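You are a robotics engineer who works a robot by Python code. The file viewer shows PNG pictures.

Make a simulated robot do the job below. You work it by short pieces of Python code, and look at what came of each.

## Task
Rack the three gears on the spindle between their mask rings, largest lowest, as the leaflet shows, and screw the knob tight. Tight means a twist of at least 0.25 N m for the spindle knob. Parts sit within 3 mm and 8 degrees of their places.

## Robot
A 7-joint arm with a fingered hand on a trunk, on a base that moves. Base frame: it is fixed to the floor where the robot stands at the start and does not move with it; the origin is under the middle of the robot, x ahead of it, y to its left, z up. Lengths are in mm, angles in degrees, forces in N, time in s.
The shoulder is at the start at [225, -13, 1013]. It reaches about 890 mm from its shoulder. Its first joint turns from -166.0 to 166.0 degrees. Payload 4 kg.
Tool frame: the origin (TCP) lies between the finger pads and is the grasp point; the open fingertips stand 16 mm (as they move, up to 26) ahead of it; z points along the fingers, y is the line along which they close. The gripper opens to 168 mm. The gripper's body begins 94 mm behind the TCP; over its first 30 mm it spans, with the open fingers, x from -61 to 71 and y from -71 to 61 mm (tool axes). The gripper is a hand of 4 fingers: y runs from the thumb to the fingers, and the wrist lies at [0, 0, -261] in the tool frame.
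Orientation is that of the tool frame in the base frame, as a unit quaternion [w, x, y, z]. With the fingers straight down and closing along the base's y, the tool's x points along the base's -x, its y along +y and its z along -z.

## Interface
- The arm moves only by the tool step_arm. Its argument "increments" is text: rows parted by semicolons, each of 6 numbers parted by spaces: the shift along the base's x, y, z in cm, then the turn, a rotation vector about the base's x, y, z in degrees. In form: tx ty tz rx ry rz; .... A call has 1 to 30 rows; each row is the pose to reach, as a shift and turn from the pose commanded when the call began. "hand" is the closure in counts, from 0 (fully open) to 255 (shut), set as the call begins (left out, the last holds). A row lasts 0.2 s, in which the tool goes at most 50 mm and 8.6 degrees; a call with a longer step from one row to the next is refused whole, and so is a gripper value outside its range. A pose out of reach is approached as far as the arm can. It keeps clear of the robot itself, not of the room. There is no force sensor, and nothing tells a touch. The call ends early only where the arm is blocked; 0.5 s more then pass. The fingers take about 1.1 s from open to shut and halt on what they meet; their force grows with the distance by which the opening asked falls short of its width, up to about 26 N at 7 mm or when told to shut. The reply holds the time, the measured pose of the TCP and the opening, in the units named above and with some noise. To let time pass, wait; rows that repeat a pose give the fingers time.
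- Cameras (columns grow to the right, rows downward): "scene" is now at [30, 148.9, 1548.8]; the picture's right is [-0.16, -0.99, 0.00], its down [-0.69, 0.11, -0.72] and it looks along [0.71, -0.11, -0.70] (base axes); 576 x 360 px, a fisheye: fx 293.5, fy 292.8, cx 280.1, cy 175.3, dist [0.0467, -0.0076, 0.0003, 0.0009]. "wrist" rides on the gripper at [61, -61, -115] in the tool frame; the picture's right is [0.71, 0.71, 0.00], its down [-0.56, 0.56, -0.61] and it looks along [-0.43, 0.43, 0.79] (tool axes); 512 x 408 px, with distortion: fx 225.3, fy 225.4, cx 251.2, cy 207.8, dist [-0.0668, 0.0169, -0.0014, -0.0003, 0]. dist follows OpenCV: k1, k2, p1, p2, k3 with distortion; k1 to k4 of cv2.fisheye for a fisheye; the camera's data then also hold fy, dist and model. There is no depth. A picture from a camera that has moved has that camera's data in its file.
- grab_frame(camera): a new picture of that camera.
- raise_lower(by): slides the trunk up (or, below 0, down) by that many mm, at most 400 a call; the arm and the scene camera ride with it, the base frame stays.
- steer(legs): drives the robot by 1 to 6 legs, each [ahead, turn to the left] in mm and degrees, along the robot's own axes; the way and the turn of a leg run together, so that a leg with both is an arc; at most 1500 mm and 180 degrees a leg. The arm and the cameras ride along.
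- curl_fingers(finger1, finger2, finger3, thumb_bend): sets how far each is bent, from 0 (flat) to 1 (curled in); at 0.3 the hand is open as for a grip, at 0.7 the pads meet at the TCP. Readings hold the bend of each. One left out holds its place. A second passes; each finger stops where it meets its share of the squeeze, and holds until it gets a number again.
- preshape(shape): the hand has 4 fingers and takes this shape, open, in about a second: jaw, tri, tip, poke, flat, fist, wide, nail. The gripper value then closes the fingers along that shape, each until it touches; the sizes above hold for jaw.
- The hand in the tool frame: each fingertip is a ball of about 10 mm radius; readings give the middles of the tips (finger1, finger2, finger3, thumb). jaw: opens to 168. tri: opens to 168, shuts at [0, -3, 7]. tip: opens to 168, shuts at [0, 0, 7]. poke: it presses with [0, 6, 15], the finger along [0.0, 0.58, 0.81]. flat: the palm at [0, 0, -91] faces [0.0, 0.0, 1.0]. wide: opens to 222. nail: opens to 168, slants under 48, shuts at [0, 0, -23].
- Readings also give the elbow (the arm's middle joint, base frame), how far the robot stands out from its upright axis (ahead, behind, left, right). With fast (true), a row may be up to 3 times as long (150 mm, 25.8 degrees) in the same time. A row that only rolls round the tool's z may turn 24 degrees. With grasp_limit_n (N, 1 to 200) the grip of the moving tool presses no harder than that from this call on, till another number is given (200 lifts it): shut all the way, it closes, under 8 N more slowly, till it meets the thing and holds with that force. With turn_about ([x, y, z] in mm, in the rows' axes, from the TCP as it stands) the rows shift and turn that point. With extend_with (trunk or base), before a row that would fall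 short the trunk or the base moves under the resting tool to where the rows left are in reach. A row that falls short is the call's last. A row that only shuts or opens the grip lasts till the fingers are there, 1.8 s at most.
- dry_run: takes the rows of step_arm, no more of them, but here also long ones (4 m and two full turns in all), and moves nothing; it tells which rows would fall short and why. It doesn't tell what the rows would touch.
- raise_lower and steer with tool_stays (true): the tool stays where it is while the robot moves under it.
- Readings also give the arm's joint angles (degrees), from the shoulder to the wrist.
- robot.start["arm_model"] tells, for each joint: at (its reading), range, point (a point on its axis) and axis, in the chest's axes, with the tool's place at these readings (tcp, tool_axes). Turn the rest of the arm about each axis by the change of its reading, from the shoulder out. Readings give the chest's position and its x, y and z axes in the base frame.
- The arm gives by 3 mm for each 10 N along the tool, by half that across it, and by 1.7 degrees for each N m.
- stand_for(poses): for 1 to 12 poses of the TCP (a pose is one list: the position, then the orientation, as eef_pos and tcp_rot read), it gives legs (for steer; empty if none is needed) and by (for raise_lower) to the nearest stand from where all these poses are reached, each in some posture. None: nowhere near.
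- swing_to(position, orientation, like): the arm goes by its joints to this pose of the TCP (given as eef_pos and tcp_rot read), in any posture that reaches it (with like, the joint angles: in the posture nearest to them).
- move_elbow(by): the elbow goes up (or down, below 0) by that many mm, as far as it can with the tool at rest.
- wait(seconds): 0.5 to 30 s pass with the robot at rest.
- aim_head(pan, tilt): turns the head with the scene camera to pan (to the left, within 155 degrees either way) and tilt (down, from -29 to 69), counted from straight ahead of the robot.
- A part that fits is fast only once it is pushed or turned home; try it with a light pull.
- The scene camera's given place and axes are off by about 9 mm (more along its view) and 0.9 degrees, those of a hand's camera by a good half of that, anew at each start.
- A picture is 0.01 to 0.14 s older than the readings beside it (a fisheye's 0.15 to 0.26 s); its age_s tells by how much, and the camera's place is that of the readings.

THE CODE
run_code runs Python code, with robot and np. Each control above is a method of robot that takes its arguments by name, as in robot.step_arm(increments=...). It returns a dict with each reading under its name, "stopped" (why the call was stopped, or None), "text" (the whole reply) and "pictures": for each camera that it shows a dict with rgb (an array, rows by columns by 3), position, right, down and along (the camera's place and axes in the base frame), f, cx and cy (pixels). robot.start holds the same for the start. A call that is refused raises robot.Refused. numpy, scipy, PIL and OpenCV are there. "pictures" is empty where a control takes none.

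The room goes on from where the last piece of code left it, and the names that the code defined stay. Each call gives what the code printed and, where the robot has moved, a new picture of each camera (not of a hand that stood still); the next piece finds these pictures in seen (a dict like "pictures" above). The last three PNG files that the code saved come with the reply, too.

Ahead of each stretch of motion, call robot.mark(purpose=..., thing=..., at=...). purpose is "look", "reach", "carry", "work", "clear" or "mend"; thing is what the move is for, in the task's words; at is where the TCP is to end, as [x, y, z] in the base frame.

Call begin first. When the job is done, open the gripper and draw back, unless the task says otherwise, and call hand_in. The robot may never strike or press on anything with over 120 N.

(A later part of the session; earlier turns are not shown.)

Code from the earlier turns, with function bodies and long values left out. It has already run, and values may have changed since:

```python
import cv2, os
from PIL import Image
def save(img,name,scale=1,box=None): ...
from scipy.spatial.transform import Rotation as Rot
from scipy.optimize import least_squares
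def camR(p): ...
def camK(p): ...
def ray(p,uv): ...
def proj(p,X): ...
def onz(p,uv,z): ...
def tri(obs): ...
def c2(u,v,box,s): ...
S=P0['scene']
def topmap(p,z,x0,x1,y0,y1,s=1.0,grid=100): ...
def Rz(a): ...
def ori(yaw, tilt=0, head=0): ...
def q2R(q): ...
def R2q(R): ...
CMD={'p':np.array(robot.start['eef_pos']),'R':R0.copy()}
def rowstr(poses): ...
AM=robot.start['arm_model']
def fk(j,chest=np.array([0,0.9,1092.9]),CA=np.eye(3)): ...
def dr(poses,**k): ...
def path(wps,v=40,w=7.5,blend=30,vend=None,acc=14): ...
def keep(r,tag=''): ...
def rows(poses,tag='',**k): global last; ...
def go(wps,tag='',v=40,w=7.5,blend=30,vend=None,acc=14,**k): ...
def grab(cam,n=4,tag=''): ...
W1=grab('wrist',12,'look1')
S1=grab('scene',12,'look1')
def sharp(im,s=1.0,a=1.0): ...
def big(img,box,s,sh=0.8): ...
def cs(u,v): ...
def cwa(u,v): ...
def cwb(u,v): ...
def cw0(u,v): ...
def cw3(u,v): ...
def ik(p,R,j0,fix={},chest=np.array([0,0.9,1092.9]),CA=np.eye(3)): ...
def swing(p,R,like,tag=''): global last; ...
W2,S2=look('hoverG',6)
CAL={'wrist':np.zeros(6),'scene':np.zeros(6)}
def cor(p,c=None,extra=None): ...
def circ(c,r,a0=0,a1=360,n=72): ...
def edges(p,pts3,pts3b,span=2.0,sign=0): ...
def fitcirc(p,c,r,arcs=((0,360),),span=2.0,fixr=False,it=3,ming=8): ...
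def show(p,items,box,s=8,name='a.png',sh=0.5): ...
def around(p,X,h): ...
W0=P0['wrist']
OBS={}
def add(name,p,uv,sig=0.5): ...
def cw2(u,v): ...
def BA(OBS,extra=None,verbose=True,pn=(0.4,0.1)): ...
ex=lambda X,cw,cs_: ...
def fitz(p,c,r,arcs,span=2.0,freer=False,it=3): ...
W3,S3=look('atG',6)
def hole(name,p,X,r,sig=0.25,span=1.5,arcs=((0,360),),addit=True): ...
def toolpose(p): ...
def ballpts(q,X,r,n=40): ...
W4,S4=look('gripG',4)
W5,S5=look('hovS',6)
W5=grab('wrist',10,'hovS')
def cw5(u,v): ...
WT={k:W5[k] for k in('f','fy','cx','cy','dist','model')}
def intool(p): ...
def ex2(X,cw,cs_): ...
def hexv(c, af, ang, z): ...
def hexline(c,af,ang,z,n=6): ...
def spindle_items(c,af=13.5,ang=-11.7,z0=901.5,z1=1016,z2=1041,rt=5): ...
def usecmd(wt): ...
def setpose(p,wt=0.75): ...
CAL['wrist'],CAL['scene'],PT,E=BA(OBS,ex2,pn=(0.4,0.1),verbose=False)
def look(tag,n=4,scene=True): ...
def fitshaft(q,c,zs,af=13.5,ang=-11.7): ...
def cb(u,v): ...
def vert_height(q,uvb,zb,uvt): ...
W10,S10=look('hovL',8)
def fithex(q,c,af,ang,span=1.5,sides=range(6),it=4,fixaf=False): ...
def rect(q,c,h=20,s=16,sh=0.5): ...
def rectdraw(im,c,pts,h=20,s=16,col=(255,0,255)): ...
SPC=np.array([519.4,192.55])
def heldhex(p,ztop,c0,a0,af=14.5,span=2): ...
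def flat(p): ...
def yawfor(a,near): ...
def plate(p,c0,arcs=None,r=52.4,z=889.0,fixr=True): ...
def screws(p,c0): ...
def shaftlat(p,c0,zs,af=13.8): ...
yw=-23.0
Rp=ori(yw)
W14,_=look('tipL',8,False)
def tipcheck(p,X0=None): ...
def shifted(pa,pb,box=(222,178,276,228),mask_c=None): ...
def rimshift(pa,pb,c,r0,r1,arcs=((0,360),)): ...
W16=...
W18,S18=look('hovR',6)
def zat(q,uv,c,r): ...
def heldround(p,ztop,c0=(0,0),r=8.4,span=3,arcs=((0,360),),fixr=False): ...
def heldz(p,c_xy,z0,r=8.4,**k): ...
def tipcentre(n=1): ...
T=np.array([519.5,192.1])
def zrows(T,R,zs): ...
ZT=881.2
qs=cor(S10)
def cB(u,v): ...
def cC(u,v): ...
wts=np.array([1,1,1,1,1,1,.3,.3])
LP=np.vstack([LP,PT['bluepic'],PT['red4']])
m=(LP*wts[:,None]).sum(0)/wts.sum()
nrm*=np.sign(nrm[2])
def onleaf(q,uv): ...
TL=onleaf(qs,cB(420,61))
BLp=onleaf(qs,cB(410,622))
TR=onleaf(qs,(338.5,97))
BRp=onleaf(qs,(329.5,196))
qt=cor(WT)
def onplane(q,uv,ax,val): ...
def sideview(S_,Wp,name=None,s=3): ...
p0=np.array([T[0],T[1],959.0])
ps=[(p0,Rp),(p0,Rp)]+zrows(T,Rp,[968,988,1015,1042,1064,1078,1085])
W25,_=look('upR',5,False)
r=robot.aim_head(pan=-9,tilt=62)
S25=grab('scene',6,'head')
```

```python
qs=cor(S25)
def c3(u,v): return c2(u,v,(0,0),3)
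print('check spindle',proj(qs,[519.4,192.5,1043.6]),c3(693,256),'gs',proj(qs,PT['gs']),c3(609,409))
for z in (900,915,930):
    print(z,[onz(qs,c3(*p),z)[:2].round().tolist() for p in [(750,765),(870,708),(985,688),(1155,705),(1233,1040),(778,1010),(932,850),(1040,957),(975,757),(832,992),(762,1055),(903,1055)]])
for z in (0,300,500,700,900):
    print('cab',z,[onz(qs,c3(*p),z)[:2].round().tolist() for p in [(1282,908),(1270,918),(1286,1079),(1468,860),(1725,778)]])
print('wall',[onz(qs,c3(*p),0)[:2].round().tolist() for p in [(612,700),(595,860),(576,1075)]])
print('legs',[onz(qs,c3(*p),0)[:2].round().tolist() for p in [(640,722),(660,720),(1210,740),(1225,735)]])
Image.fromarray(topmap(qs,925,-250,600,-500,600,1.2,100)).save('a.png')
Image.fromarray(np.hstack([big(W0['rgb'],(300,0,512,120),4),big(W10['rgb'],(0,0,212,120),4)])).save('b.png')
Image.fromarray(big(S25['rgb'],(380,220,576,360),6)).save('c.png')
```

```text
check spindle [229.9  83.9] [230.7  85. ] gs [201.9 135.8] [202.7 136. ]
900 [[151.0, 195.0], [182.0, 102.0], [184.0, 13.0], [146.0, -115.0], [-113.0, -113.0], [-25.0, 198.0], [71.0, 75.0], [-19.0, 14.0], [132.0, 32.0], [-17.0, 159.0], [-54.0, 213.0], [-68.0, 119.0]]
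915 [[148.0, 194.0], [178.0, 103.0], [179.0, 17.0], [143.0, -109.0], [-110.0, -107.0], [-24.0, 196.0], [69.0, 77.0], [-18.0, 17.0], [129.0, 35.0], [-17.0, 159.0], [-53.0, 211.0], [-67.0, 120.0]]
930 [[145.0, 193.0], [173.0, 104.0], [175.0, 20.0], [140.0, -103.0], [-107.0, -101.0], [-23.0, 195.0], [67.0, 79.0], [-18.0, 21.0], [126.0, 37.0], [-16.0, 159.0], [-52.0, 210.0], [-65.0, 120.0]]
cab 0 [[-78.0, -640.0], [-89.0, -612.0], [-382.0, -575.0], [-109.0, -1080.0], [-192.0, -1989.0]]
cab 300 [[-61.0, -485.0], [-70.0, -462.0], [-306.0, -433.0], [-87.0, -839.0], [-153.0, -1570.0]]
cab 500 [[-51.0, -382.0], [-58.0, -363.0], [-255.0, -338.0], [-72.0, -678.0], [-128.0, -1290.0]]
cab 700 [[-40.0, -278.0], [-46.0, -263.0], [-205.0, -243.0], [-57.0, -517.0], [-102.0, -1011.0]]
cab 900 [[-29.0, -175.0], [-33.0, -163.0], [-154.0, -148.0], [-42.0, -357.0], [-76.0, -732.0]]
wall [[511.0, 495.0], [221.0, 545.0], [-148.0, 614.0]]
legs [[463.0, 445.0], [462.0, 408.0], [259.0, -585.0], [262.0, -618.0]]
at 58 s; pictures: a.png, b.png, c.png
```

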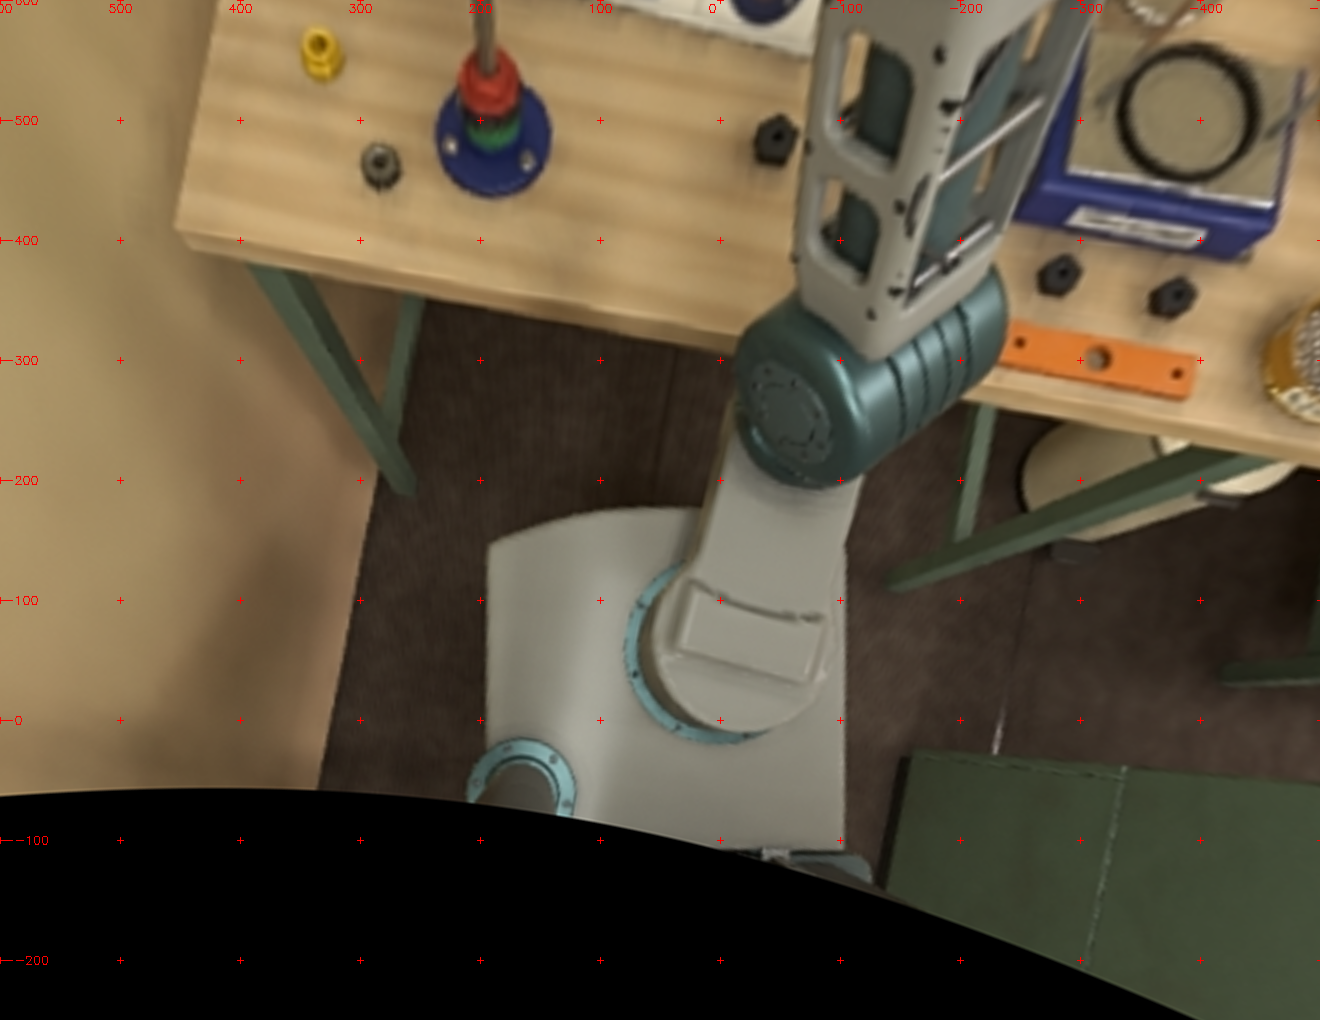

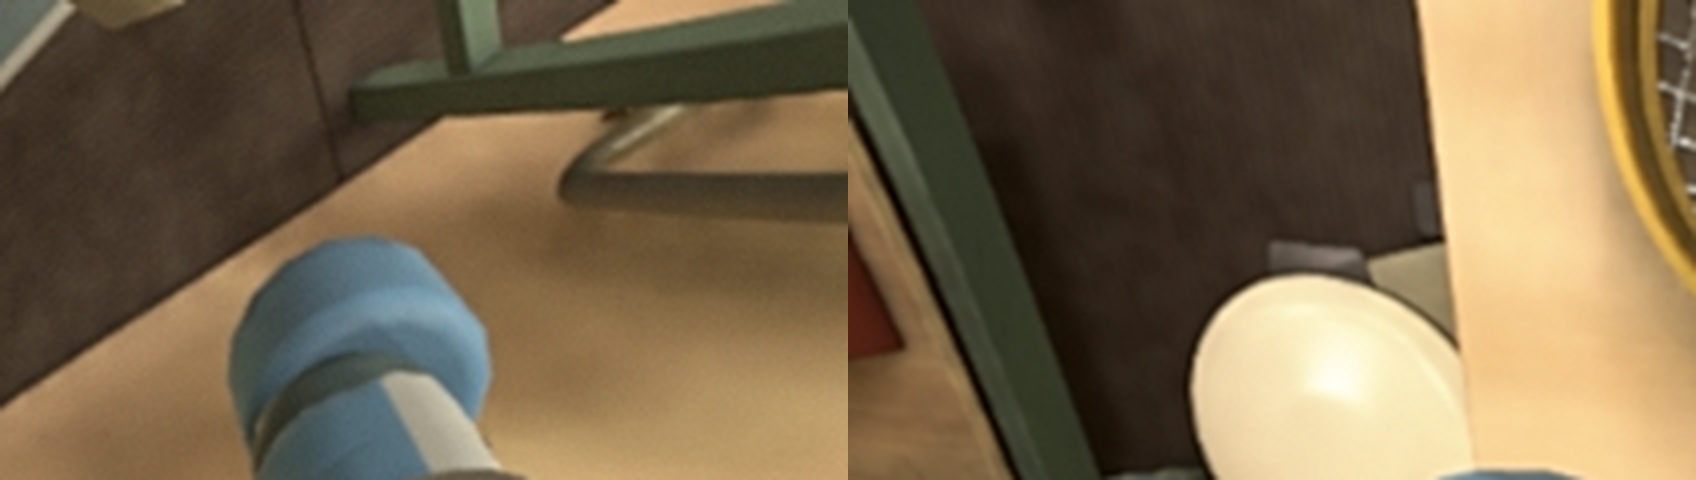

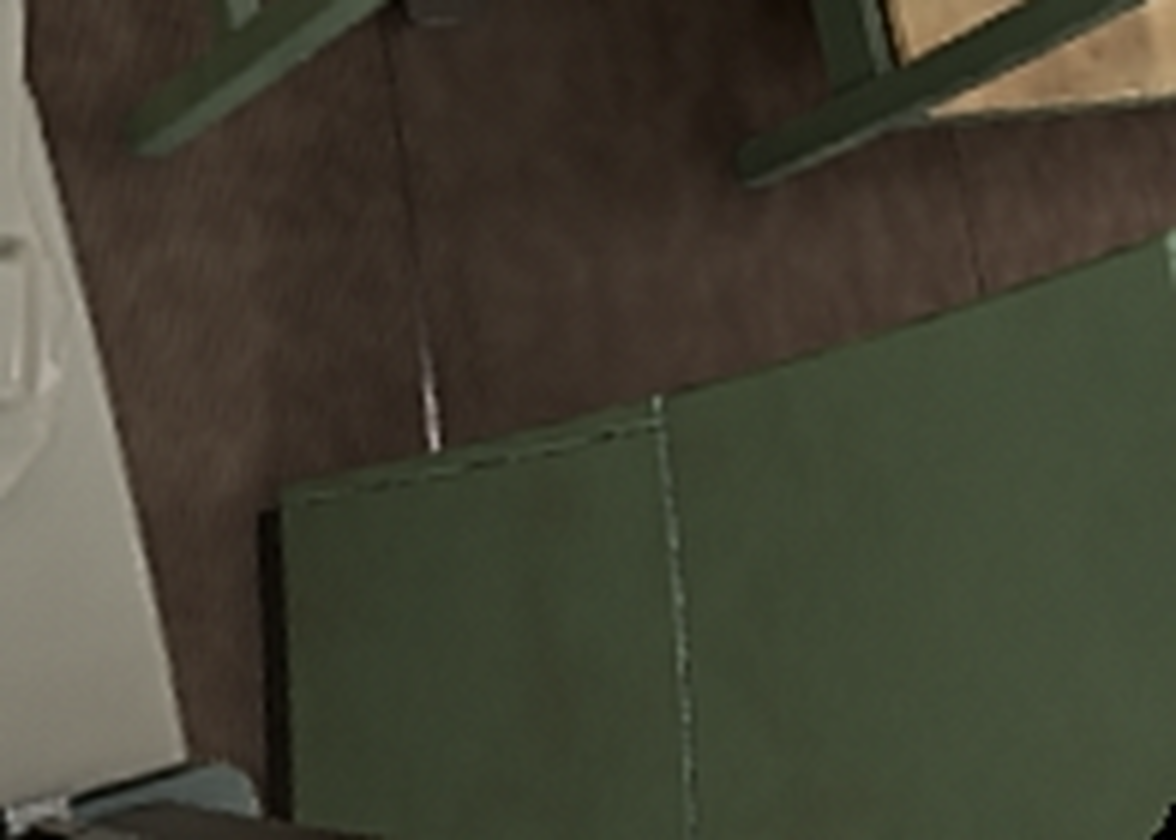

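```python
q=cor(W0)
def cW(u,v): return c2(u,v,(200,0),5)
for z in (150,250,350):
    print(z,[onz(q,cW(*p),z)[:2].round().tolist() for p in [(135,0),(300,210),(355,234),(405,220),(595,12),(640,37),(730,5)]])
print('bench foot',onz(q,cW(945,115),0),onz(q,cW(948,148),0))
q=cor(W2)
for z in (50,150,250,350): print(z,[onz(q,c2(*p,(100,0),4),z)[:2].round().tolist() for p in [(290,0),(330,27),(560,27),(810,24),(845,0),(370,45),(790,43)]])
print(onz(qs,c2(260,790,(380,220),6),250),onz(qs,c2(225,762,(380,220),6),250))
```

```text
150 [[253.0, -29.0], [257.0, 169.0], [235.0, 216.0], [196.0, 239.0], [-9.0, 240.0], [-27.0, 279.0], [-92.0, 313.0]]
250 [[255.0, -16.0], [259.0, 166.0], [238.0, 209.0], [203.0, 230.0], [15.0, 230.0], [-2.0, 266.0], [-61.0, 298.0]]
350 [[257.0, -3.0], [260.0, 163.0], [242.0, 202.0], [209.0, 221.0], [38.0, 221.0], [23.0, 254.0], [-31.0, 283.0]]
bench foot [-245.9  550.2    0. ] [-236.6  576.7    0. ]
50 [[215.0, -258.0], [234.0, -225.0], [236.0, -15.0], [233.0, 212.0], [215.0, 242.0], [248.0, -190.0], [247.0, 196.0]]
150 [[226.0, -231.0], [243.0, -202.0], [245.0, -12.0], [242.0, 195.0], [226.0, 222.0], [255.0, -170.0], [254.0, 180.0]]
250 [[236.0, -205.0], [252.0, -178.0], [254.0, -8.0], [251.0, 177.0], [237.0, 201.0], [263.0, -150.0], [262.0, 163.0]]
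350 [[247.0, -179.0], [261.0, -155.0], [262.0, -4.0], [260.0, 159.0], [247.0, 181.0], [270.0, -130.0], [270.0, 147.0]]
[-274.2 -438.2  250. ] [-245.  -415.2  250. ]
at 58 s; pictures: none, as the robot has not moved
```

```python
TH=np.radians(-11.1);eL=np.array([np.cos(TH),np.sin(TH)]);eR=np.array([np.sin(TH),-np.cos(TH)]);TC=np.array([443.0,476.0])
def tf(P): P=np.atleast_2d(P)[:,:2]-TC;return np.c_[P@eL,P@eR]
print('edge pts',tf([onz(qs,c3(420,489),ZT),onz(qs,c3(700,503),ZT),onz(qs,c3(985,510),ZT),onz(qs,c3(1543,535),ZT)]).round().tolist(),'wall',tf([[511,495],[221,545],[-148,614]]).round().tolist())
ang=np.radians(np.arange(0,91,15))
corner=np.c_[195+60*np.cos(ang),170+60*np.sin(ang)]
BASEP=np.vstack([corner*[a,b] for a in(1,-1) for b in(1,-1)]+[[[x,y] for x in(-100,0,100) for y in(-267,267)]])
TRUNK=np.array([[176,y] for y in(-205,-150,0,150,205)])
def sim(legs,x0=(0,0,0)):
    x,y,h=x0;out=[]
    for d,a in legs:
        for i in range(30):
            h+=np.radians(a)/60;x+=d/30*np.cos(h);y+=d/30*np.sin(h);h+=np.radians(a)/60;out.append((x,y,h))
    return np.array(out)
def clr(tr):
    w=t=l=1e9
    for x,y,h in tr:
        R=np.array([[np.cos(h),-np.sin(h)],[np.sin(h),np.cos(h)]])
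        B=tf(BASEP@R.T+[x,y]);K=tf(TRUNK@R.T+[x,y])
        w=min(w,B[:,1].min()+28);t=min(t,-K[:,0].max());l=min(l,np.linalg.norm(B-[25,62],axis=1).min())
    return w,t,l
from scipy.optimize import minimize
def plan(lo,la,hd,n=3):
    def end(v):
        e=sim(v.reshape(-1,2))[-1];p=tf([e[:2]])[0];return np.r_[p-[lo,la],np.degrees(e[2]-TH)-hd]
    best=None
    for v0 in ([20,65,200,-20,100,-55],[100,80,100,-40,100,-50],[0,60,200,0,80,-70]):
        s=minimize(lambda v:np.sqrt(v[::2]**2+1).sum()+4*np.sqrt(v[1::2]**2+.1).sum(),np.array(v0,float),constraints=[{'type':'eq','fun':end},{'type':'ineq','fun':lambda v:np.array(clr(sim(v.reshape(-1,2))))-[35,24,50]}],method='SLSQP',options={'maxiter':60})
        if s.success and(best is None or s.fun<best.fun):best=s
    return None if best is None else (best.x.reshape(-1,2).round(1).tolist(),round(best.fun),np.round(clr(sim(best.x.reshape(-1,2)))).tolist())
for la in (335,380): print(la,plan(-203,la,0))
print(tf([[883,326],[773,344],[519.4,192.5],[490.6,291.7],[505,-55],[851,271],[702,311]]).round().tolist())
```

```text
edge pts [[-2.0, 2.0], [-6.0, 268.0], [-1.0, 511.0], [1.0, 1112.0]] wall [[63.0, -32.0], [-231.0, -25.0], [-607.0, -22.0]]
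335 None
380 ([[-111.5, 52.0], [159.6, 0.2], [190.4, -63.3]], 924, [126.0, 24.0, 87.0])
[[461.0, 62.0], [349.0, 66.0], [130.0, 263.0], [82.0, 172.0], [163.0, 509.0], [440.0, 123.0], [286.0, 112.0]]
at 58 s; pictures: none, as the robot has not moved
```

```python
for la in (335,365):
  for d2 in (40,70,100):
    for a1 in (55,60,65):
        def res(v):
            e=sim([[0,a1],[v[0],0],[d2,np.degrees(TH)-a1],[v[1],0]])[-1];return tf([e[:2]])[0]-[-203,la]
        s=least_squares(res,[170,30]);L=[[0,a1],[s.x[0],0],[d2,np.degrees(TH)-a1],[s.x[1],0]]
        print(la,np.round(L,1).tolist(),np.round(clr(sim(L))).tolist())
```

```text
335 [[0.0, 55.0], [215.2, 0.0], [40.0, -66.1], [21.2, 0.0]] [55.0, -21.0, 48.0]
335 [[0.0, 60.0], [206.7, 0.0], [40.0, -71.1], [42.6, 0.0]] [54.0, -1.0, 48.0]
335 [[0.0, 65.0], [200.4, 0.0], [40.0, -76.1], [62.7, 0.0]] [54.0, 18.0, 48.0]
335 [[0.0, 55.0], [198.3, 0.0], [70.0, -66.1], [4.3, 0.0]] [62.0, -20.0, 45.0]
335 [[0.0, 60.0], [189.5, 0.0], [70.0, -71.1], [25.3, 0.0]] [61.0, -2.0, 48.0]
335 [[0.0, 65.0], [182.7, 0.0], [70.0, -76.1], [45.0, 0.0]] [60.0, 15.0, 48.0]
335 [[0.0, 55.0], [181.4, 0.0], [100.0, -66.1], [-12.7, 0.0]] [68.0, -22.0, 38.0]
335 [[0.0, 60.0], [172.2, 0.0], [100.0, -71.1], [8.1, 0.0]] [67.0, -4.0, 48.0]
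335 [[0.0, 65.0], [165.0, 0.0], [100.0, -76.1], [27.3, 0.0]] [65.0, 12.0, 48.0]
365 [[0.0, 55.0], [182.4, 0.0], [40.0, -66.1], [34.5, 0.0]] [85.0, -7.0, 77.0]
365 [[0.0, 60.0], [175.0, 0.0], [40.0, -71.1], [52.9, 0.0]] [84.0, 9.0, 77.0]
365 [[0.0, 65.0], [169.5, 0.0], [40.0, -76.1], [70.1, 0.0]] [84.0, 25.0, 77.0]
365 [[0.0, 55.0], [165.5, 0.0], [70.0, -66.1], [17.6, 0.0]] [92.0, -7.0, 77.0]
365 [[0.0, 60.0], [157.7, 0.0], [70.0, -71.1], [35.6, 0.0]] [91.0, 8.0, 77.0]
365 [[0.0, 65.0], [151.8, 0.0], [70.0, -76.1], [52.4, 0.0]] [90.0, 23.0, 77.0]
365 [[0.0, 55.0], [148.6, 0.0], [100.0, -66.1], [0.6, 0.0]] [98.0, -8.0, 70.0]
365 [[0.0, 60.0], [140.5, 0.0], [100.0, -71.1], [18.3, 0.0]] [97.0, 6.0, 77.0]
365 [[0.0, 65.0], [134.1, 0.0], [100.0, -76.1], [34.8, 0.0]] [95.0, 19.0, 77.0]
at 58 s; pictures: none, as the robot has not moved
```

```python
LB=np.array([702.3,311.5,886.9]);LU=np.array([587.3,-92.5,887.5])-LB;LW=np.linalg.norm(LU);LU/=LW
LV=np.array([850.8,271.1,1142.3])-LB;LV-=LU*(LV@LU);LH=np.linalg.norm(LV);LV/=LH
def dleaf(P):
    d=P-LB;a=np.clip(d@LU,0,LW);b=np.clip(d@LV,0,LH);return np.linalg.norm(d-a[:,None]*LU-b[:,None]*LV,axis=1)
def handballs(w):
    rt=w/2+9;rk=np.interp(w,[0,39,50,74,85,168],[47,61,64,72,73.5,76]);B=[]
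    for k,a in enumerate(np.radians([0,90,180,270])):
        e=np.array([np.cos(a),np.sin(a),0]);z=np.array([0,0,1.])
        tip=e*rt+z*6.5;kn=e*rk-z*48;ba=e*39-z*98
        for t in np.linspace(0,1,7):B.append((*(tip+t*(kn-tip)),9.5 if t==0 else 12,0));B.append((*(kn+t*(ba-kn)),13,1))
    for z,r in((-105,55),(-120,57),(-135,53),(-150,45),(-165,33),(-180,30),(-195,31),(-210,36)):
        for a in np.radians(np.arange(0,360,15)):B.append(((r-12)*np.cos(a),(r-12)*np.sin(a),z,12,2))
    for t in np.linspace(0,1,5):B.append((35+28*t,-35-28*t,-140+23*t,8 if t<1 else 19,3))
    return np.array(B)
def cylballs(c,ax,r,h,idn):
    ax=ax/np.linalg.norm(ax);a=np.cross(ax,[.3,.5,.8]);a/=np.linalg.norm(a);b=np.cross(ax,a)
    return [(*(c+ax*s+(r-9)*(a*np.cos(t)+b*np.sin(t))),9,idn) for s in np.linspace(-h+9,h-9,5) for t in np.radians(np.arange(0,360,30))]
def fkfull(j,chest,CA):
    T=np.eye(4);pts=[];axs=[]
    for i in range(7):
        a=np.array(AM['axis'][i]);a=a/np.linalg.norm(a);p=np.array(AM['point'][i])
        pts.append(chest+CA.T@(T[:3,:3]@p+T[:3,3]));axs.append(CA.T@T[:3,:3]@a)
        R=Rot.from_rotvec(a*np.radians(j[i]-AM['at'][i])).as_matrix();M=np.eye(4);M[:3,:3]=R;M[:3,3]=p-R@p;T=T@M
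    return pts,axs
def armballs(j,chest,CA):
    P,A=fkfull(j,chest,CA)
    B=cylballs(P[5],A[5],35,45,4)+cylballs(P[4],A[4],36,47,5)
    for t in np.linspace(.1,1,8):B.append((*(P[4]+t*(P[3]-P[4])),42,6))
    B+=cylballs(P[3],A[3],56,62,7)
    for t in np.linspace(0,1,8):B.append((*(P[2]+t*(P[3]-P[2])),52,8))
    B+=cylballs(P[2],A[2],55,70,9)+cylballs(P[1]+[0,0,-25],A[1],58,60,10)
    return np.array(B)
NAMES=['tip','finger','body','cam','j6','j5','fore','elbow','upper','shoulder','link']
def clear(p,R,w,j=None,chest=None,CA=None):
    H=handballs(w);B=np.c_[H[:,:3]@R.T+p,H[:,3:]]
    if j is not None:B=np.vstack([B,armballs(j,chest,CA)])
    t=tf(B[:,:3]);zc=np.clip(B[:,2],880,1044);rs=np.where(B[:,2]-B[:,3]<1000,27,8)
    D={'leaf':dleaf(B[:,:3])-B[:,3]-1.5,'wall':t[:,1]+28-B[:,3],'back':545+25-t[:,0]-B[:,3],'spindle':np.linalg.norm(B[:,:3]-np.c_[np.tile(SPC,(len(B),1)),zc],axis=1)-B[:,3]-rs}
    return {k:(int(round(v.min())),NAMES[int(B[v.argmin(),4])]) for k,v in D.items()}
def lean(yaw,left=0,back=0):
    """wrist leans 'left' deg toward the wall and 'back' deg toward the robot"""
    e1=np.r_[eL,0];e2=np.r_[-eR,0]
    return Rot.from_rotvec(np.radians(-left*e1-back*e2)).as_matrix()@ori(yaw)
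print(lean(-60,5,0)[:,2].round(3).tolist(),lean(-60,0,5)[:,2].round(3).tolist())
for la in (335,365):
    ch=np.r_[TC-203*eL+la*eR,1092.8];CA=Rz(np.degrees(TH)).T
    for nm,p,w in (('gm',[773,344,899.5],58),('washer',[883,326,898],42)):
        for lf,bk in ((0,0),(3,0),(3,3),(5,0)):
            R=lean(-61,lf,bk)
            for j1 in (-10,-25,-45):
                j,e=ik(np.array(p,float),R,[j1,0,60,40,0,80,50],{0:j1},ch,CA)
                if e<1: print(la,nm,lf,bk,j.round().tolist(),clear(np.array(p),R,w,j,ch,CA))
```

```text
[-0.017, -0.086, -0.996] [0.086, -0.017, -0.996]
335 gm 0 0 [-10.0, -26.0, 29.0, 99.0, 0.0, 53.0, -4.0] {'leaf': (-5, 'body'), 'wall': (30, 'finger'), 'back': (157, 'finger'), 'spindle': (34, 'link')}
335 gm 0 0 [-25.0, -5.0, 27.0, 102.0, 0.0, 51.0, -10.0] {'leaf': (-5, 'body'), 'wall': (30, 'finger'), 'back': (157, 'finger'), 'spindle': (38, 'link')}
335 gm 0 0 [-45.0, 23.0, 28.0, 99.0, 0.0, 52.0, -18.0] {'leaf': (-5, 'body'), 'wall': (30, 'finger'), 'back': (157, 'finger'), 'spindle': (77, 'link')}
335 gm 3 0 [-10.0, -28.0, 30.0, 96.0, 4.0, 55.0, -5.0] {'leaf': (0, 'tip'), 'wall': (27, 'j6'), 'back': (157, 'finger'), 'spindle': (34, 'link')}
335 gm 3 0 [-25.0, -8.0, 28.0, 100.0, 4.0, 54.0, -11.0] {'leaf': (0, 'tip'), 'wall': (27, 'j6'), 'back': (157, 'finger'), 'spindle': (38, 'link')}
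335 gm 3 0 [-45.0, 20.0, 29.0, 98.0, 5.0, 54.0, -19.0] {'leaf': (0, 'tip'), 'wall': (28, 'finger'), 'back': (157, 'finger'), 'spindle': (77, 'link')}
335 gm 3 3 [-10.0, -30.0, 28.0, 99.0, 7.0, 52.0, -5.0] {'leaf': (0, 'tip'), 'wall': (27, 'j6'), 'back': (159, 'finger'), 'spindle': (34, 'link')}
335 gm 3 3 [-25.0, -9.0, 26.0, 103.0, 6.0, 50.0, -11.0] {'leaf': (0, 'tip'), 'wall': (27, 'j6'), 'back': (159, 'finger'), 'spindle': (38, 'link')}
335 gm 3 3 [-45.0, 19.0, 27.0, 102.0, 6.0, 50.0, -19.0] {'leaf': (0, 'tip'), 'wall': (28, 'finger'), 'back': (159, 'finger'), 'spindle': (77, 'link')}
335 gm 5 0 [-10.0, -30.0, 32.0, 94.0, 7.0, 57.0, -6.0] {'leaf': (2, 'tip'), 'wall': (18, 'j6'), 'back': (157, 'finger'), 'spindle': (34, 'link')}
335 gm 5 0 [-25.0, -9.0, 29.0, 98.0, 7.0, 55.0, -12.0] {'leaf': (2, 'tip'), 'wall': (18, 'j6'), 'back': (157, 'finger'), 'spindle': (38, 'link')}
335 gm 5 0 [-45.0, 19.0, 30.0, 97.0, 8.0, 55.0, -20.0] {'leaf': (2, 'tip'), 'wall': (19, 'j6'), 'back': (157, 'finger'), 'spindle': (77, 'link')}
335 washer 0 0 [-10.0, -19.0, 50.0, 62.0, 0.0, 68.0, -11.0] {'leaf': (17, 'j6'), 'wall': (30, 'finger'), 'back': (49, 'finger'), 'spindle': (34, 'link')}
335 washer 0 0 [-25.0, 1.0, 48.0, 65.0, 0.0, 66.0, -16.0] {'leaf': (15, 'j6'), 'wall': (30, 'finger'), 'back': (49, 'finger'), 'spindle': (38, 'link')}
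335 washer 0 0 [-45.0, 27.0, 52.0, 58.0, 0.0, 70.0, -22.0] {'leaf': (14, 'j6'), 'wall': (30, 'finger'), 'back': (49, 'finger'), 'spindle': (77, 'link')}
335 washer 3 0 [-10.0, -21.0, 52.0, 58.0, 8.0, 71.0, -16.0] {'leaf': (26, 'j6'), 'wall': (24, 'j6'), 'back': (49, 'finger'), 'spindle': (34, 'link')}
335 washer 3 0 [-25.0, -2.0, 50.0, 62.0, 7.0, 69.0, -20.0] {'leaf': (26, 'j6'), 'wall': (25, 'j6'), 'back': (49, 'finger'), 'spindle': (38, 'link')}
335 washer 3 0 [-45.0, 25.0, 54.0, 55.0, 9.0, 72.0, -28.0] {'leaf': (26, 'j6'), 'wall': (27, 'j6'), 'back': (49, 'finger'), 'spindle': (77, 'link')}
335 washer 3 3 [-10.0, -23.0, 49.0, 64.0, 10.0, 66.0, -17.0] {'leaf': (23, 'j6'), 'wall': (24, 'j6'), 'back': (52, 'finger'), 'spindle': (34, 'link')}
335 washer 3 3 [-25.0, -3.0, 47.0, 68.0, 9.0, 63.0, -21.0] {'leaf': (23, 'j6'), 'wall': (25, 'j6'), 'back': (52, 'finger'), 'spindle': (38, 'link')}
335 washer 3 3 [-45.0, 24.0, 50.0, 62.0, 9.0, 66.0, -28.0] {'leaf': (25, 'j6'), 'wall': (27, 'j6'), 'back': (52, 'finger'), 'spindle': (77, 'link')}
335 washer 5 0 [-10.0, -23.0, 54.0, 55.0, 15.0, 73.0, -21.0] {'leaf': (34, 'j6'), 'wall': (16, 'j6'), 'back': (49, 'finger'), 'spindle': (34, 'link')}
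335 washer 5 0 [-25.0, -3.0, 52.0, 60.0, 13.0, 71.0, -24.0] {'leaf': (34, 'j6'), 'wall': (17, 'j6'), 'back': (49, 'finger'), 'spindle': (38, 'link')}
335 washer 5 0 [-45.0, 23.0, 56.0, 52.0, 16.0, 73.0, -33.0] {'leaf': (35, 'j6'), 'wall': (19, 'j6'), 'back': (49, 'finger'), 'spindle': (77, 'link')}
365 gm 0 0 [-10.0, -29.0, 32.0, 93.0, 0.0, 55.0, -1.0] {'leaf': (-5, 'body'), 'wall': (30, 'finger'), 'back': (157, 'finger'), 'spindle': (47, 'link')}
365 gm 0 0 [-25.0, -9.0, 30.0, 97.0, 0.0, 53.0, -6.0] {'leaf': (-5, 'body'), 'wall': (30, 'finger'), 'back': (157, 'finger'), 'spindle': (41, 'link')}
365 gm 0 0 [-45.0, 19.0, 31.0, 96.0, 0.0, 54.0, -14.0] {'leaf': (-5, 'body'), 'wall': (30, 'finger'), 'back': (157, 'finger'), 'spindle': (73, 'link')}
365 gm 3 0 [-10.0, -32.0, 34.0, 90.0, 4.0, 58.0, -2.0] {'leaf': (0, 'tip'), 'wall': (27, 'j6'), 'back': (157, 'finger'), 'spindle': (47, 'link')}
365 gm 3 0 [-25.0, -11.0, 31.0, 95.0, 4.0, 56.0, -7.0] {'leaf': (0, 'tip'), 'wall': (27, 'j6'), 'back': (157, 'finger'), 'spindle': (41, 'link')}
365 gm 3 0 [-45.0, 17.0, 32.0, 94.0, 5.0, 56.0, -16.0] {'leaf': (0, 'tip'), 'wall': (28, 'finger'), 'back': (157, 'finger'), 'spindle': (73, 'link')}
365 gm 3 3 [-10.0, -33.0, 32.0, 93.0, 7.0, 54.0, -3.0] {'leaf': (0, 'tip'), 'wall': (27, 'j6'), 'back': (159, 'finger'), 'spindle': (47, 'link')}
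365 gm 3 3 [-25.0, -13.0, 29.0, 98.0, 7.0, 52.0, -8.0] {'leaf': (0, 'tip'), 'wall': (27, 'j6'), 'back': (159, 'finger'), 'spindle': (41, 'link')}
365 gm 3 3 [-45.0, 15.0, 30.0, 97.0, 7.0, 52.0, -16.0] {'leaf': (0, 'tip'), 'wall': (28, 'finger'), 'back': (159, 'finger'), 'spindle': (73, 'link')}
365 gm 5 0 [-10.0, -33.0, 35.0, 88.0, 7.0, 60.0, -3.0] {'leaf': (2, 'tip'), 'wall': (18, 'j6'), 'back': (157, 'finger'), 'spindle': (47, 'link')}
365 gm 5 0 [-25.0, -13.0, 32.0, 93.0, 7.0, 57.0, -9.0] {'leaf': (2, 'tip'), 'wall': (18, 'j6'), 'back': (157, 'finger'), 'spindle': (41, 'link')}
365 gm 5 0 [-45.0, 15.0, 33.0, 92.0, 8.0, 57.0, -17.0] {'leaf': (2, 'tip'), 'wall': (19, 'j6'), 'back': (157, 'finger'), 'spindle': (73, 'link')}
365 washer 0 0 [-10.0, -22.0, 55.0, 53.0, 0.0, 72.0, -8.0] {'leaf': (12, 'j5'), 'wall': (30, 'finger'), 'back': (49, 'finger'), 'spindle': (45, 'upper')}
365 washer 0 0 [-25.0, -2.0, 52.0, 59.0, 0.0, 69.0, -13.0] {'leaf': (16, 'j6'), 'wall': (30, 'finger'), 'back': (49, 'finger'), 'spindle': (41, 'link')}
365 washer 0 0 [-45.0, 24.0, 56.0, 52.0, 0.0, 72.0, -19.0] {'leaf': (14, 'j6'), 'wall': (30, 'finger'), 'back': (49, 'finger'), 'spindle': (68, 'upper')}
365 washer 3 0 [-10.0, -25.0, 58.0, 48.0, 10.0, 76.0, -15.0] {'leaf': (24, 'j5'), 'wall': (24, 'j6'), 'back': (49, 'finger'), 'spindle': (40, 'upper')}
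365 washer 3 0 [-25.0, -5.0, 54.0, 55.0, 9.0, 72.0, -19.0] {'leaf': (26, 'j6'), 'wall': (25, 'j6'), 'back': (49, 'finger'), 'spindle': (41, 'link')}
365 washer 3 0 [-45.0, 21.0, 58.0, 48.0, 11.0, 75.0, -27.0] {'leaf': (26, 'j6'), 'wall': (27, 'j6'), 'back': (49, 'finger'), 'spindle': (67, 'upper')}
365 washer 3 3 [-10.0, -26.0, 54.0, 55.0, 12.0, 70.0, -16.0] {'leaf': (23, 'j6'), 'wall': (24, 'j6'), 'back': (52, 'finger'), 'spindle': (46, 'upper')}
365 washer 3 3 [-25.0, -6.0, 51.0, 61.0, 10.0, 67.0, -19.0] {'leaf': (23, 'j6'), 'wall': (25, 'j6'), 'back': (52, 'finger'), 'spindle': (41, 'link')}
365 washer 3 3 [-45.0, 21.0, 53.0, 56.0, 11.0, 68.0, -26.0] {'leaf': (24, 'j6'), 'wall': (26, 'j6'), 'back': (52, 'finger'), 'spindle': (73, 'link')}
365 washer 5 0 [-10.0, -27.0, 62.0, 41.0, 22.0, 79.0, -25.0] {'leaf': (34, 'j6'), 'wall': (17, 'j6'), 'back': (49, 'finger'), 'spindle': (32, 'upper')}
365 washer 5 0 [-25.0, -7.0, 56.0, 51.0, 16.0, 75.0, -24.0] {'leaf': (34, 'j6'), 'wall': (17, 'j6'), 'back': (49, 'finger'), 'spindle': (41, 'link')}
365 washer 5 0 [-45.0, 19.0, 61.0, 43.0, 21.0, 78.0, -35.0] {'leaf': (35, 'j6'), 'wall': (20, 'j6'), 'back': (49, 'finger'), 'spindle': (65, 'upper')}
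at 58 s; pictures: none, as the robot has not moved
```

```python
a1=67;d2=70;x0=(1.4,0.3,0.0)
def res(v):
    e=sim([[0,a1],[v[0],0],[d2,np.degrees(TH)-a1],[v[1],0]],x0)[-1];return tf([e[:2]])[0]-[-206,350]
s=least_squares(res,[170,30]);L=np.round([[0,a1],[s.x[0],0],[d2,np.degrees(TH)-a1],[s.x[1],0]],1).tolist()
print(L,clr(sim(L,x0)),sim(L[:3],x0)[-1],sim(L,x0)[-1])
robot.mark(purpose='reach',thing='middle gear',at=[773,344,900])
r=robot.steer(legs=L[:3],tool_stays=True);keep(r,'drive1');last=r;print(r['text'])
S26=grab('scene',4,'drive1');W26=grab('wrist',4,'drive1')
Image.fromarray(big(S26['rgb'],(0,0,576,360),2.5)).save('a.png')
```

```text
[[0.0, 67.0], [164.6, 0.0], [70.0, -78.1], [51.6, 0.0]] (np.float64(74.453163185585), np.float64(23.943217142707724), np.float64(63.41445553107435)) [122.9 182.1  -0.2] [173.5 172.2  -0.2]
time: 82.0
eef_pos: [518.6, 193.9, 1085.0]
tcp_rot: [-0.001, 0.196, 0.981, 0.0]
width: 60.8
shape: jaw
bend: [0.56, 0.56, 0.56, 0.55]
fingertips: [[40.2, -0.2, 5.9], [-0.1, 40.4, 7.1], [-39.2, -0.4, 6.2], [-0.3, -39.9, 6.3]]
joint angles: [23.0, -64.2, -19.9, 118.1, 0.1, 81.8, -37.2]
elbow: [267.5, 49.2, 1351.7]
trunk travel left (down, up): [-577.0, 13.0]
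robot x, y, heading: [124.1, 182.0, -10.9]
stands out: [473.0, 263.0, 267.0, 267.0]
chest position: [120.4, 180.6, 1093.1]
chest axes: [[0.9818, -0.1898, -0.0001], [0.1898, 0.9818, 0.0], [0.0001, 0.0, 1.0]]
head pan, tilt: [-9.0, 62.0]
at 82 s; pictures: scene, wrist, a.png
```

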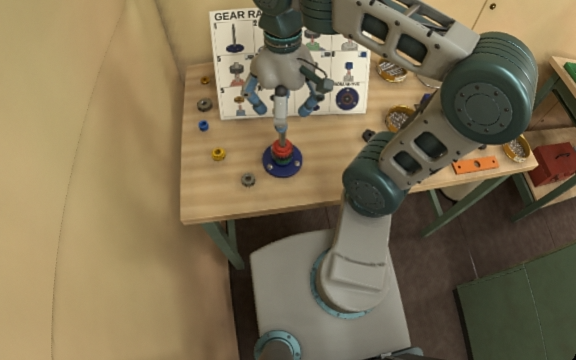

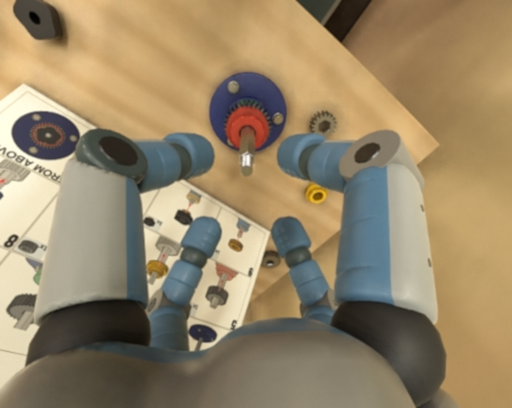

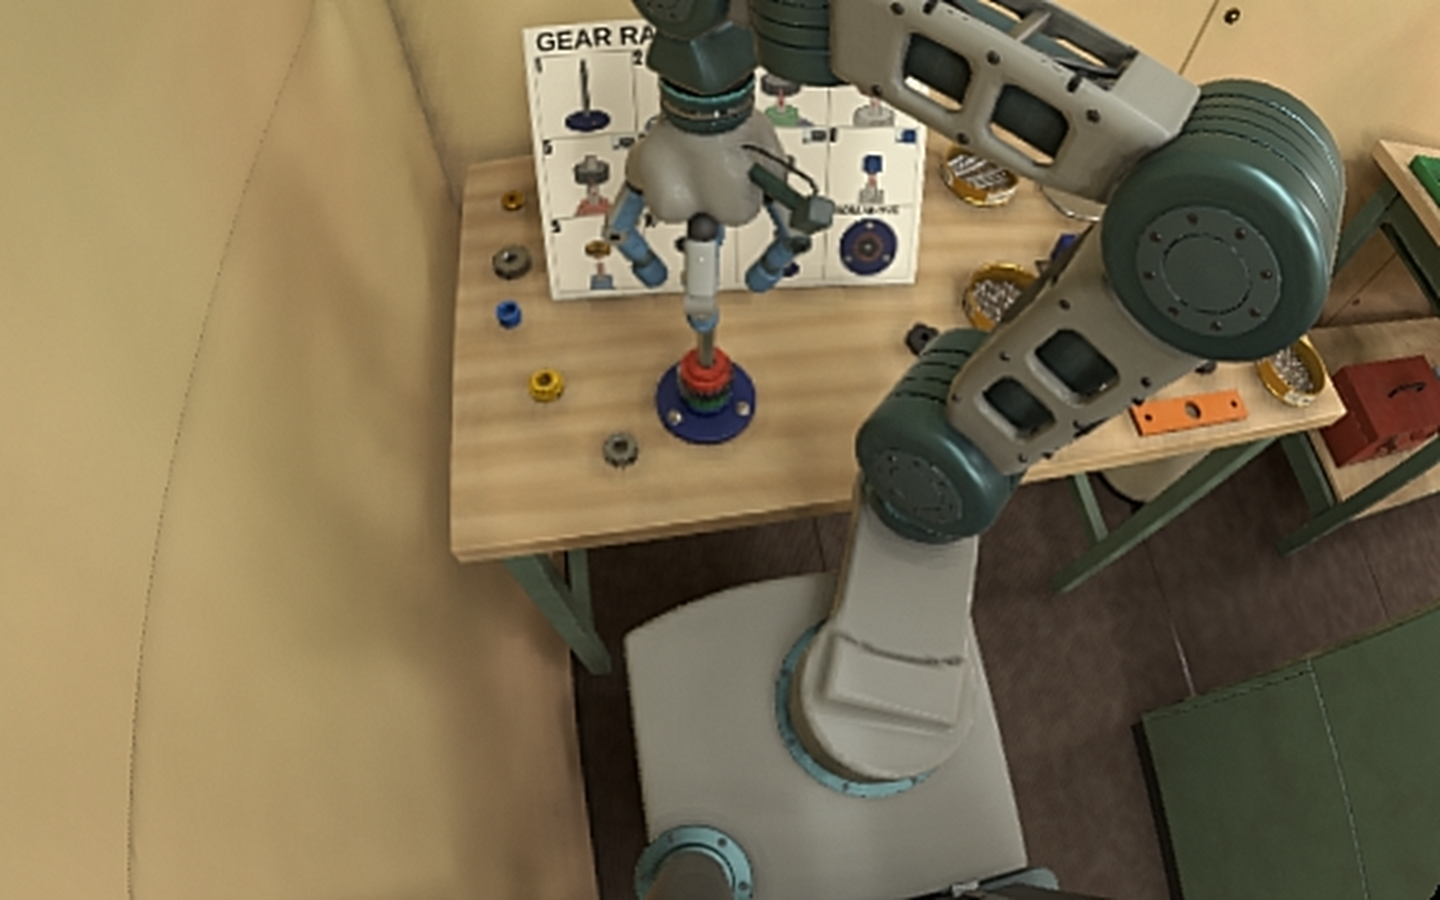

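```python
print(tf([last['chest position']]))
r=robot.steer(legs=[[54,0]],tool_stays=True);keep(r,'drive2');last=r;print(r['text'])
print(tf([last['chest position']]))
S27=grab('scene',10,'drive2');W27=grab('wrist',8,'drive2');W27['read']=last
tp,tR=toolpose(W27);print(tp,np.degrees(Rot.from_matrix(tR@Rp.T).as_rotvec()).round(2).tolist())
for nm,p in(('before',W25),('after',W27)):
    c,r_,e,u=tipcheck(p);print(nm,c,plate(p,SPC,r=51.6)[0],shaftlat(p,SPC,np.linspace(985,1012,15)))
Image.fromarray(big(S27['rgb'],(165,0,325,200),7)).save('a.png')
```

```text
[[-259.7  352. ]]
time: 83.8
eef_pos: [516.8, 194.2, 1084.8]
tcp_rot: [0.0, 0.196, 0.981, 0.0]
width: 60.8
shape: jaw
bend: [0.56, 0.56, 0.56, 0.55]
fingertips: [[40.2, -0.2, 5.9], [-0.1, 40.4, 7.1], [-39.2, -0.4, 6.2], [-0.3, -39.9, 6.3]]
joint angles: [20.2, -71.2, -30.1, 125.7, 0.2, 84.5, -27.5]
elbow: [295.8, 9.5, 1338.1]
trunk travel left (down, up): [-577.0, 13.0]
robot x, y, heading: [175.2, 172.1, -10.9]
stands out: [419.0, 256.0, 267.0, 267.0]
chest position: [173.3, 170.9, 1092.6]
chest axes: [[0.9816, -0.1911, 0.0001], [0.1911, 0.9816, 0.0], [-0.0001, 0.0001, 1.0]]
head pan, tilt: [-9.0, 62.0]
[[-205.9  351.3]]
[ 517.1  193.9 1084.8] [-0.09, -0.16, 0.26]
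before [ 518.4  192.8 1043.6] [520.  192.2 889. ] (array([519.4, 192.7]), np.float64(0.5810298853318292))
after [ 518.2  193.2 1043.6] [520.1 192.5 889. ] (array([519.3, 192.8]), np.float64(-0.00019017792932629618))
at 84 s; pictures: scene, wrist, a.png
```

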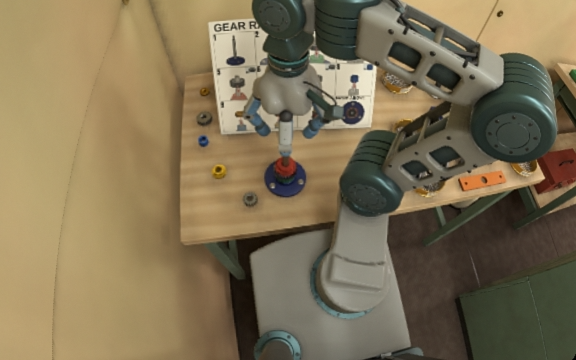

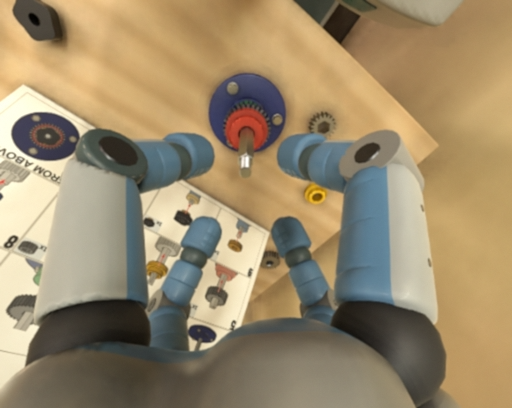

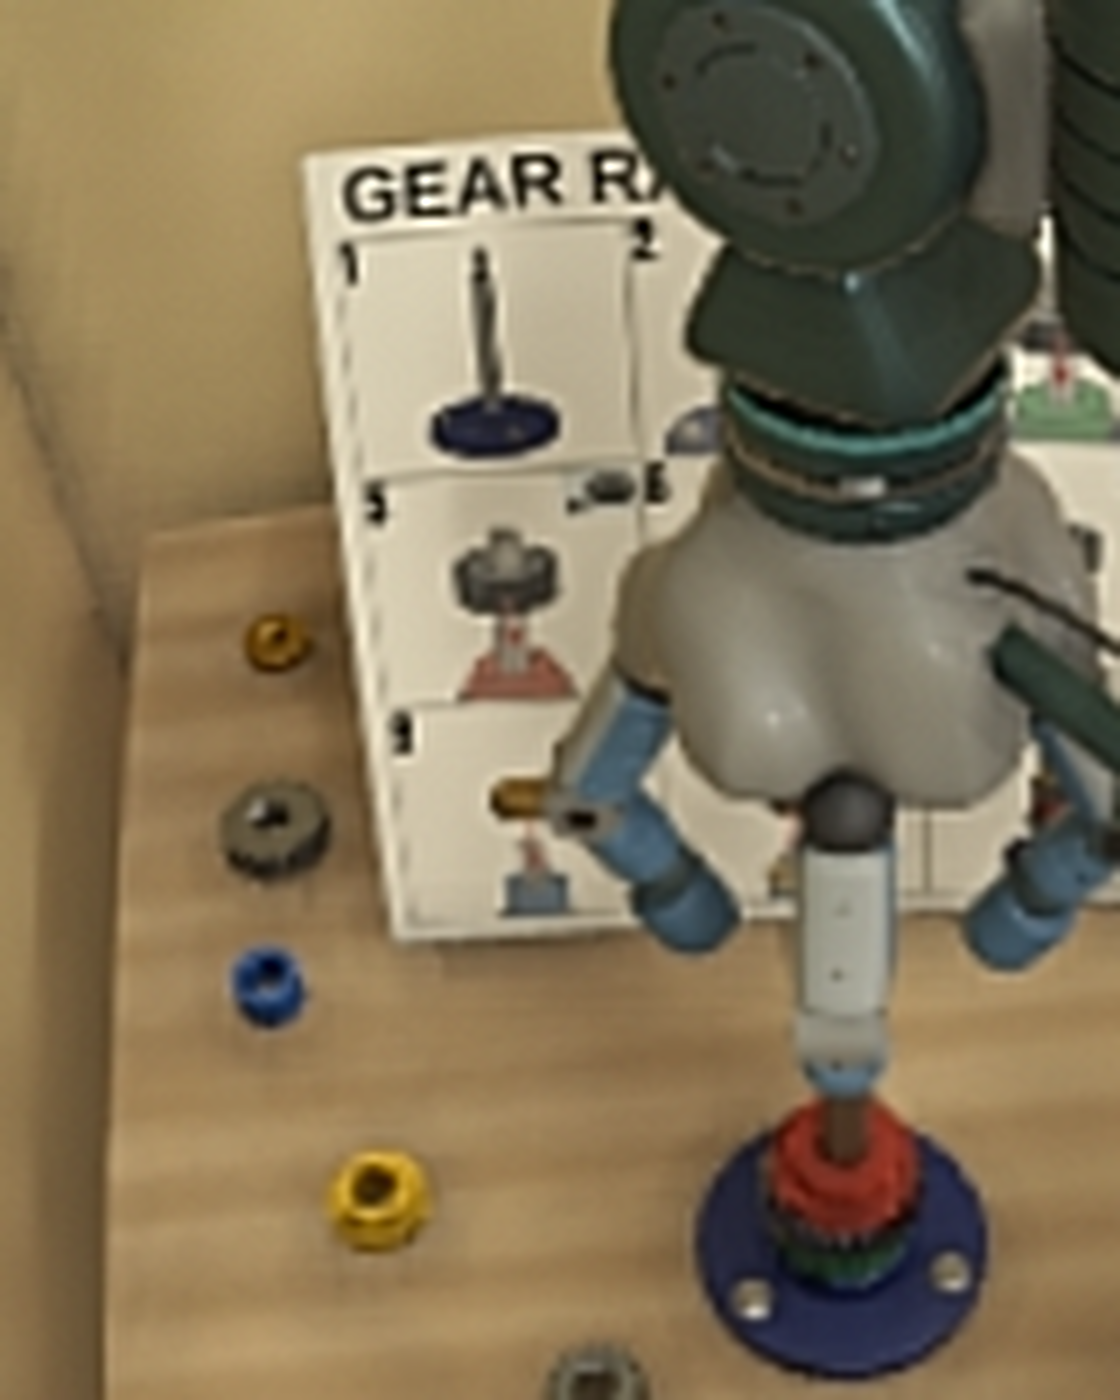

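```python
CMD['p']=np.array([517.0,194.0,1084.9]);CMD['R']=ori(yw+0.2)
def cA(u,v): return c2(u,v,(165,0),7)
add('gm',S27,cA(270,815),0.4);add('blue',S27,cA(268,968),0.4);add('yellow',S27,cA(375,1184),0.4);add('BL',S27,cA(396,943),0.5)
add('TL',S27,cA(304,158),0.5);add('TL',S10,cB(420,61),0.5)
add('scrA',S27,cA(951,1273),0.5);add('scrB',S27,cA(753,1299),0.5)
add('yellow',W25,c2(840,728,(150,50),5),0.4);add('gm',W25,c2(603,1062,(150,50),5),0.5);add('BL',W25,c2(603,905,(150,50),5),0.6)
hole('gs',W25,PT['gs'],7.8,span=2,sig=.5);hole('knob',W25,PT['knob'],4.6,span=3,sig=.4);hole('scrA',W25,PT['scrA'],7.1,span=2,sig=.5);hole('scrB',W25,PT['scrB'],7.1,span=2,sig=.5)
hole('knob',W18,PT['knob'],4.6,span=3,sig=.4)
add('tip',W25,proj(cor(W25),tipcheck(W25)[0]),0.4);add('tip',W14,proj(cor(W14),tipcheck(W14)[0]),0.3)
hole('scrA',W14,PT['scrA'],7.1,span=2,sig=.5);hole('scrB',W14,PT['scrB'],7.1,span=2,sig=.5)
cw_,cs_,PT2,E=BA(OBS,ex2,pn=(0.4,0.1))
print(onz(cor(S27,cs_),cA(277,636),ZT+8))
```

```text
gs [491.  292.3 894.3] r 7.89 e 0.2
knob [505.9 -54.6 902.7] r 4.84 e 0.13
scrA [493.3 162.2 892.5] r 7.01 e 0.14
scrB [506.5 229.9 892.5] r 7.28 e 0.16
knob [506.  -53.4 902.7] r 5.18 e 0.08
scrA [492.5 163.  892.5] r 7.1 e 0.13
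scrB [505.8 230.4 892.5] r 7.15 e 0.22
cost 22.7 314 165
wrist [2.7, 0.25, 0.56, 0.08, -0.34, 0.03] [0.6, 1.56, 1.99, 0.13, 0.13, 0.12]
scene [1.36, -0.73, -9.91, 0.19, 0.1, 0.58]
red [541.9  75.  897.9] [0.8 0.6 2.6] [0.1, 0.1, 0.1, 0.1, 0.0, 0.1]
green [422.1  18.2 897. ] [0.6 0.6 2.7] [0.1, 0.1, 0.3, 0.1, 0.1]
yellow [589.  345.1 898.8] [1.5 1.3 3.4] [0.2, 0.1, 0.2, 0.1, 0.4]
knob [505.6 -54.7 901.6] [0.9 0.8 2.6] [0.0, 0.2, 0.5, 0.1, 0.1, 0.0, 0.1]
BR [587.  -90.1 886.6] [2.2 1.6 3.7] [0.4, 0.4, 0.5, 0.2]
bluepic [ 672.2  -53.9 1007.4] [7.6 4.  7.4] [0.2, 0.1, 0.1]
gear7 [ 695.7   44.3 1012.1] [27.   6.2 22.9] [0.2, 0.1]
red4 [ 719.3  -68.7 1080. ] [8.3 4.5 5.7] [0.1, 0.1]
above [625.8 -40.2 924.9] [2.  1.  2.9] [0.1, 0.1, 0.1, 0.2]
blue [693.1 363.  899.8] [2.8 1.8 4.3] [0.3, 0.3, 0.9, 0.7]
scrA [491.7 162.5 892.5] [0.8 0.6 2.8] [0.1, 0.2, 0.2, 0.7, 0.2, 0.1, 0.3, 0.1, 0.2]
scrB [504.9 230.2 892.5] [0.9 0.7 2.8] [0.2, 1.5, 0.2, 0.3, 0.2, 0.3, 0.4, 0.1, 0.1]
scrC [557.3 184.8 892.6] [1.2 0.9 2.8] [0.7, 0.3, 0.1]
p1 [613.3 -60.4 912.8] [1.7 1.1 3.1] [0.0, 0.1, 0.2, 0.1]
p2 [624.7 -16.4 913.9] [1.6 0.9 2.9] [0.2, 0.1, 0.1, 0.5]
p3 [637.1 -43.4 948.4] [1.9 1.1 3. ] [0.1, 0.2, 0.4]
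gs [488.5 292.2 894.5] [1.1 1.2 3.6] [0.4, 0.1, 2.0, 0.1, 0.3, 0.5]
gm [774.4 347.  895.9] [4.1 2.  4.7] [0.7, 0.5, 0.0, 0.1, 0.4]
tip [ 517.2  192.7 1044.3] [0.9 0.6 2.6] [1.0, 0.9, 0.2, 0.5, 0.1]
corner [439.7 474.2 886.4] [2.6 3.1 4.2] [0.3, 0.3]
BL [700.7 312.8 886.7] [2.5 1.4 3.8] [0.4, 0.2, 0.3, 1.1, 0.4, 0.3]
boss [517.8 192.5 902.8] [0.9 0.6 3. ] [0.1, 0.2, 0.1, 0.1]
TL [ 851.6  272.9 1140.6] [12.4  2.1  7.9] [0.0, 0.1]
[881.2 325.5 889.2]
at 84 s; pictures: none, as the robot has not moved
```

```python
CAL['wrist'],CAL['scene'],PT=cw_,cs_,PT2
LB=np.array([701.0,312.7,886.7]);LU=np.array([587.0,-90.5,886.7])-LB;LW=np.linalg.norm(LU);LU/=LW
LV=np.array([851.0,272.5,1142])-LB;LV-=LU*(LV@LU);LH=np.linalg.norm(LV);LV/=LH
def chest(): return np.array(last['chest position']),np.array(last['chest axes'])
gM=np.array([774.3,346.8,898.5])
def byparts(p,R,w):
    H=handballs(w);B=H[:,:3]@R.T+p;d=dleaf(B)-H[:,3]-1.5
    return [int(round(d[H[:,4]==k].min())) for k in range(4)]
for yaw in (-75,-68,-61,-54,-47):
    print(yaw,[(lf,bk,byparts(gM,lean(yaw,lf,bk),54)) for lf,bk in((0,0),(4,0),(6,0),(4,-3),(4,3))])
q=cor(S27);print('gear width',np.linalg.norm(onz(q,cA(220,825),897)-onz(q,cA(329,822),897)))
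print('washer width',np.linalg.norm(onz(q,cA(245,641),888)-onz(q,cA(309,639),888)),'blue',np.linalg.norm(onz(q,cA(233,985),892)-onz(q,cA(305,985),892)))
```

```text
-75 [(0, 0, [13, 8, -2, 84]), (4, 0, [15, 13, 5, 91]), (6, 0, [16, 15, 9, 95]), (4, -3, [15, 16, 5, 88]), (4, 3, [15, 10, 6, 94])]
-68 [(0, 0, [6, 12, -3, 81]), (4, 0, [9, 15, 5, 88]), (6, 0, [10, 16, 9, 91]), (4, -3, [9, 14, 5, 85]), (4, 3, [9, 15, 6, 91])]
-61 [(0, 0, [0, 5, -2, 77]), (4, 0, [3, 8, 5, 84]), (6, 0, [4, 10, 9, 87]), (4, -3, [3, 7, 5, 81]), (4, 3, [3, 9, 6, 87])]
-54 [(0, 0, [-6, -1, -3, 74]), (4, 0, [-2, 1, 5, 80]), (6, 0, [-1, 3, 9, 83]), (4, -3, [-3, 1, 4, 76]), (4, 3, [-2, 2, 6, 83])]
-47 [(0, 0, [-12, -7, -2, 70]), (4, 0, [-9, -5, 5, 76]), (6, 0, [-7, -4, 9, 79]), (4, -3, [-9, -6, 5, 72]), (4, 3, [-8, -4, 6, 79])]
gear width 45.734858569330235
washer width 29.287376760068014 blue 28.940876579716434
at 84 s; pictures: none, as the robot has not moved
```

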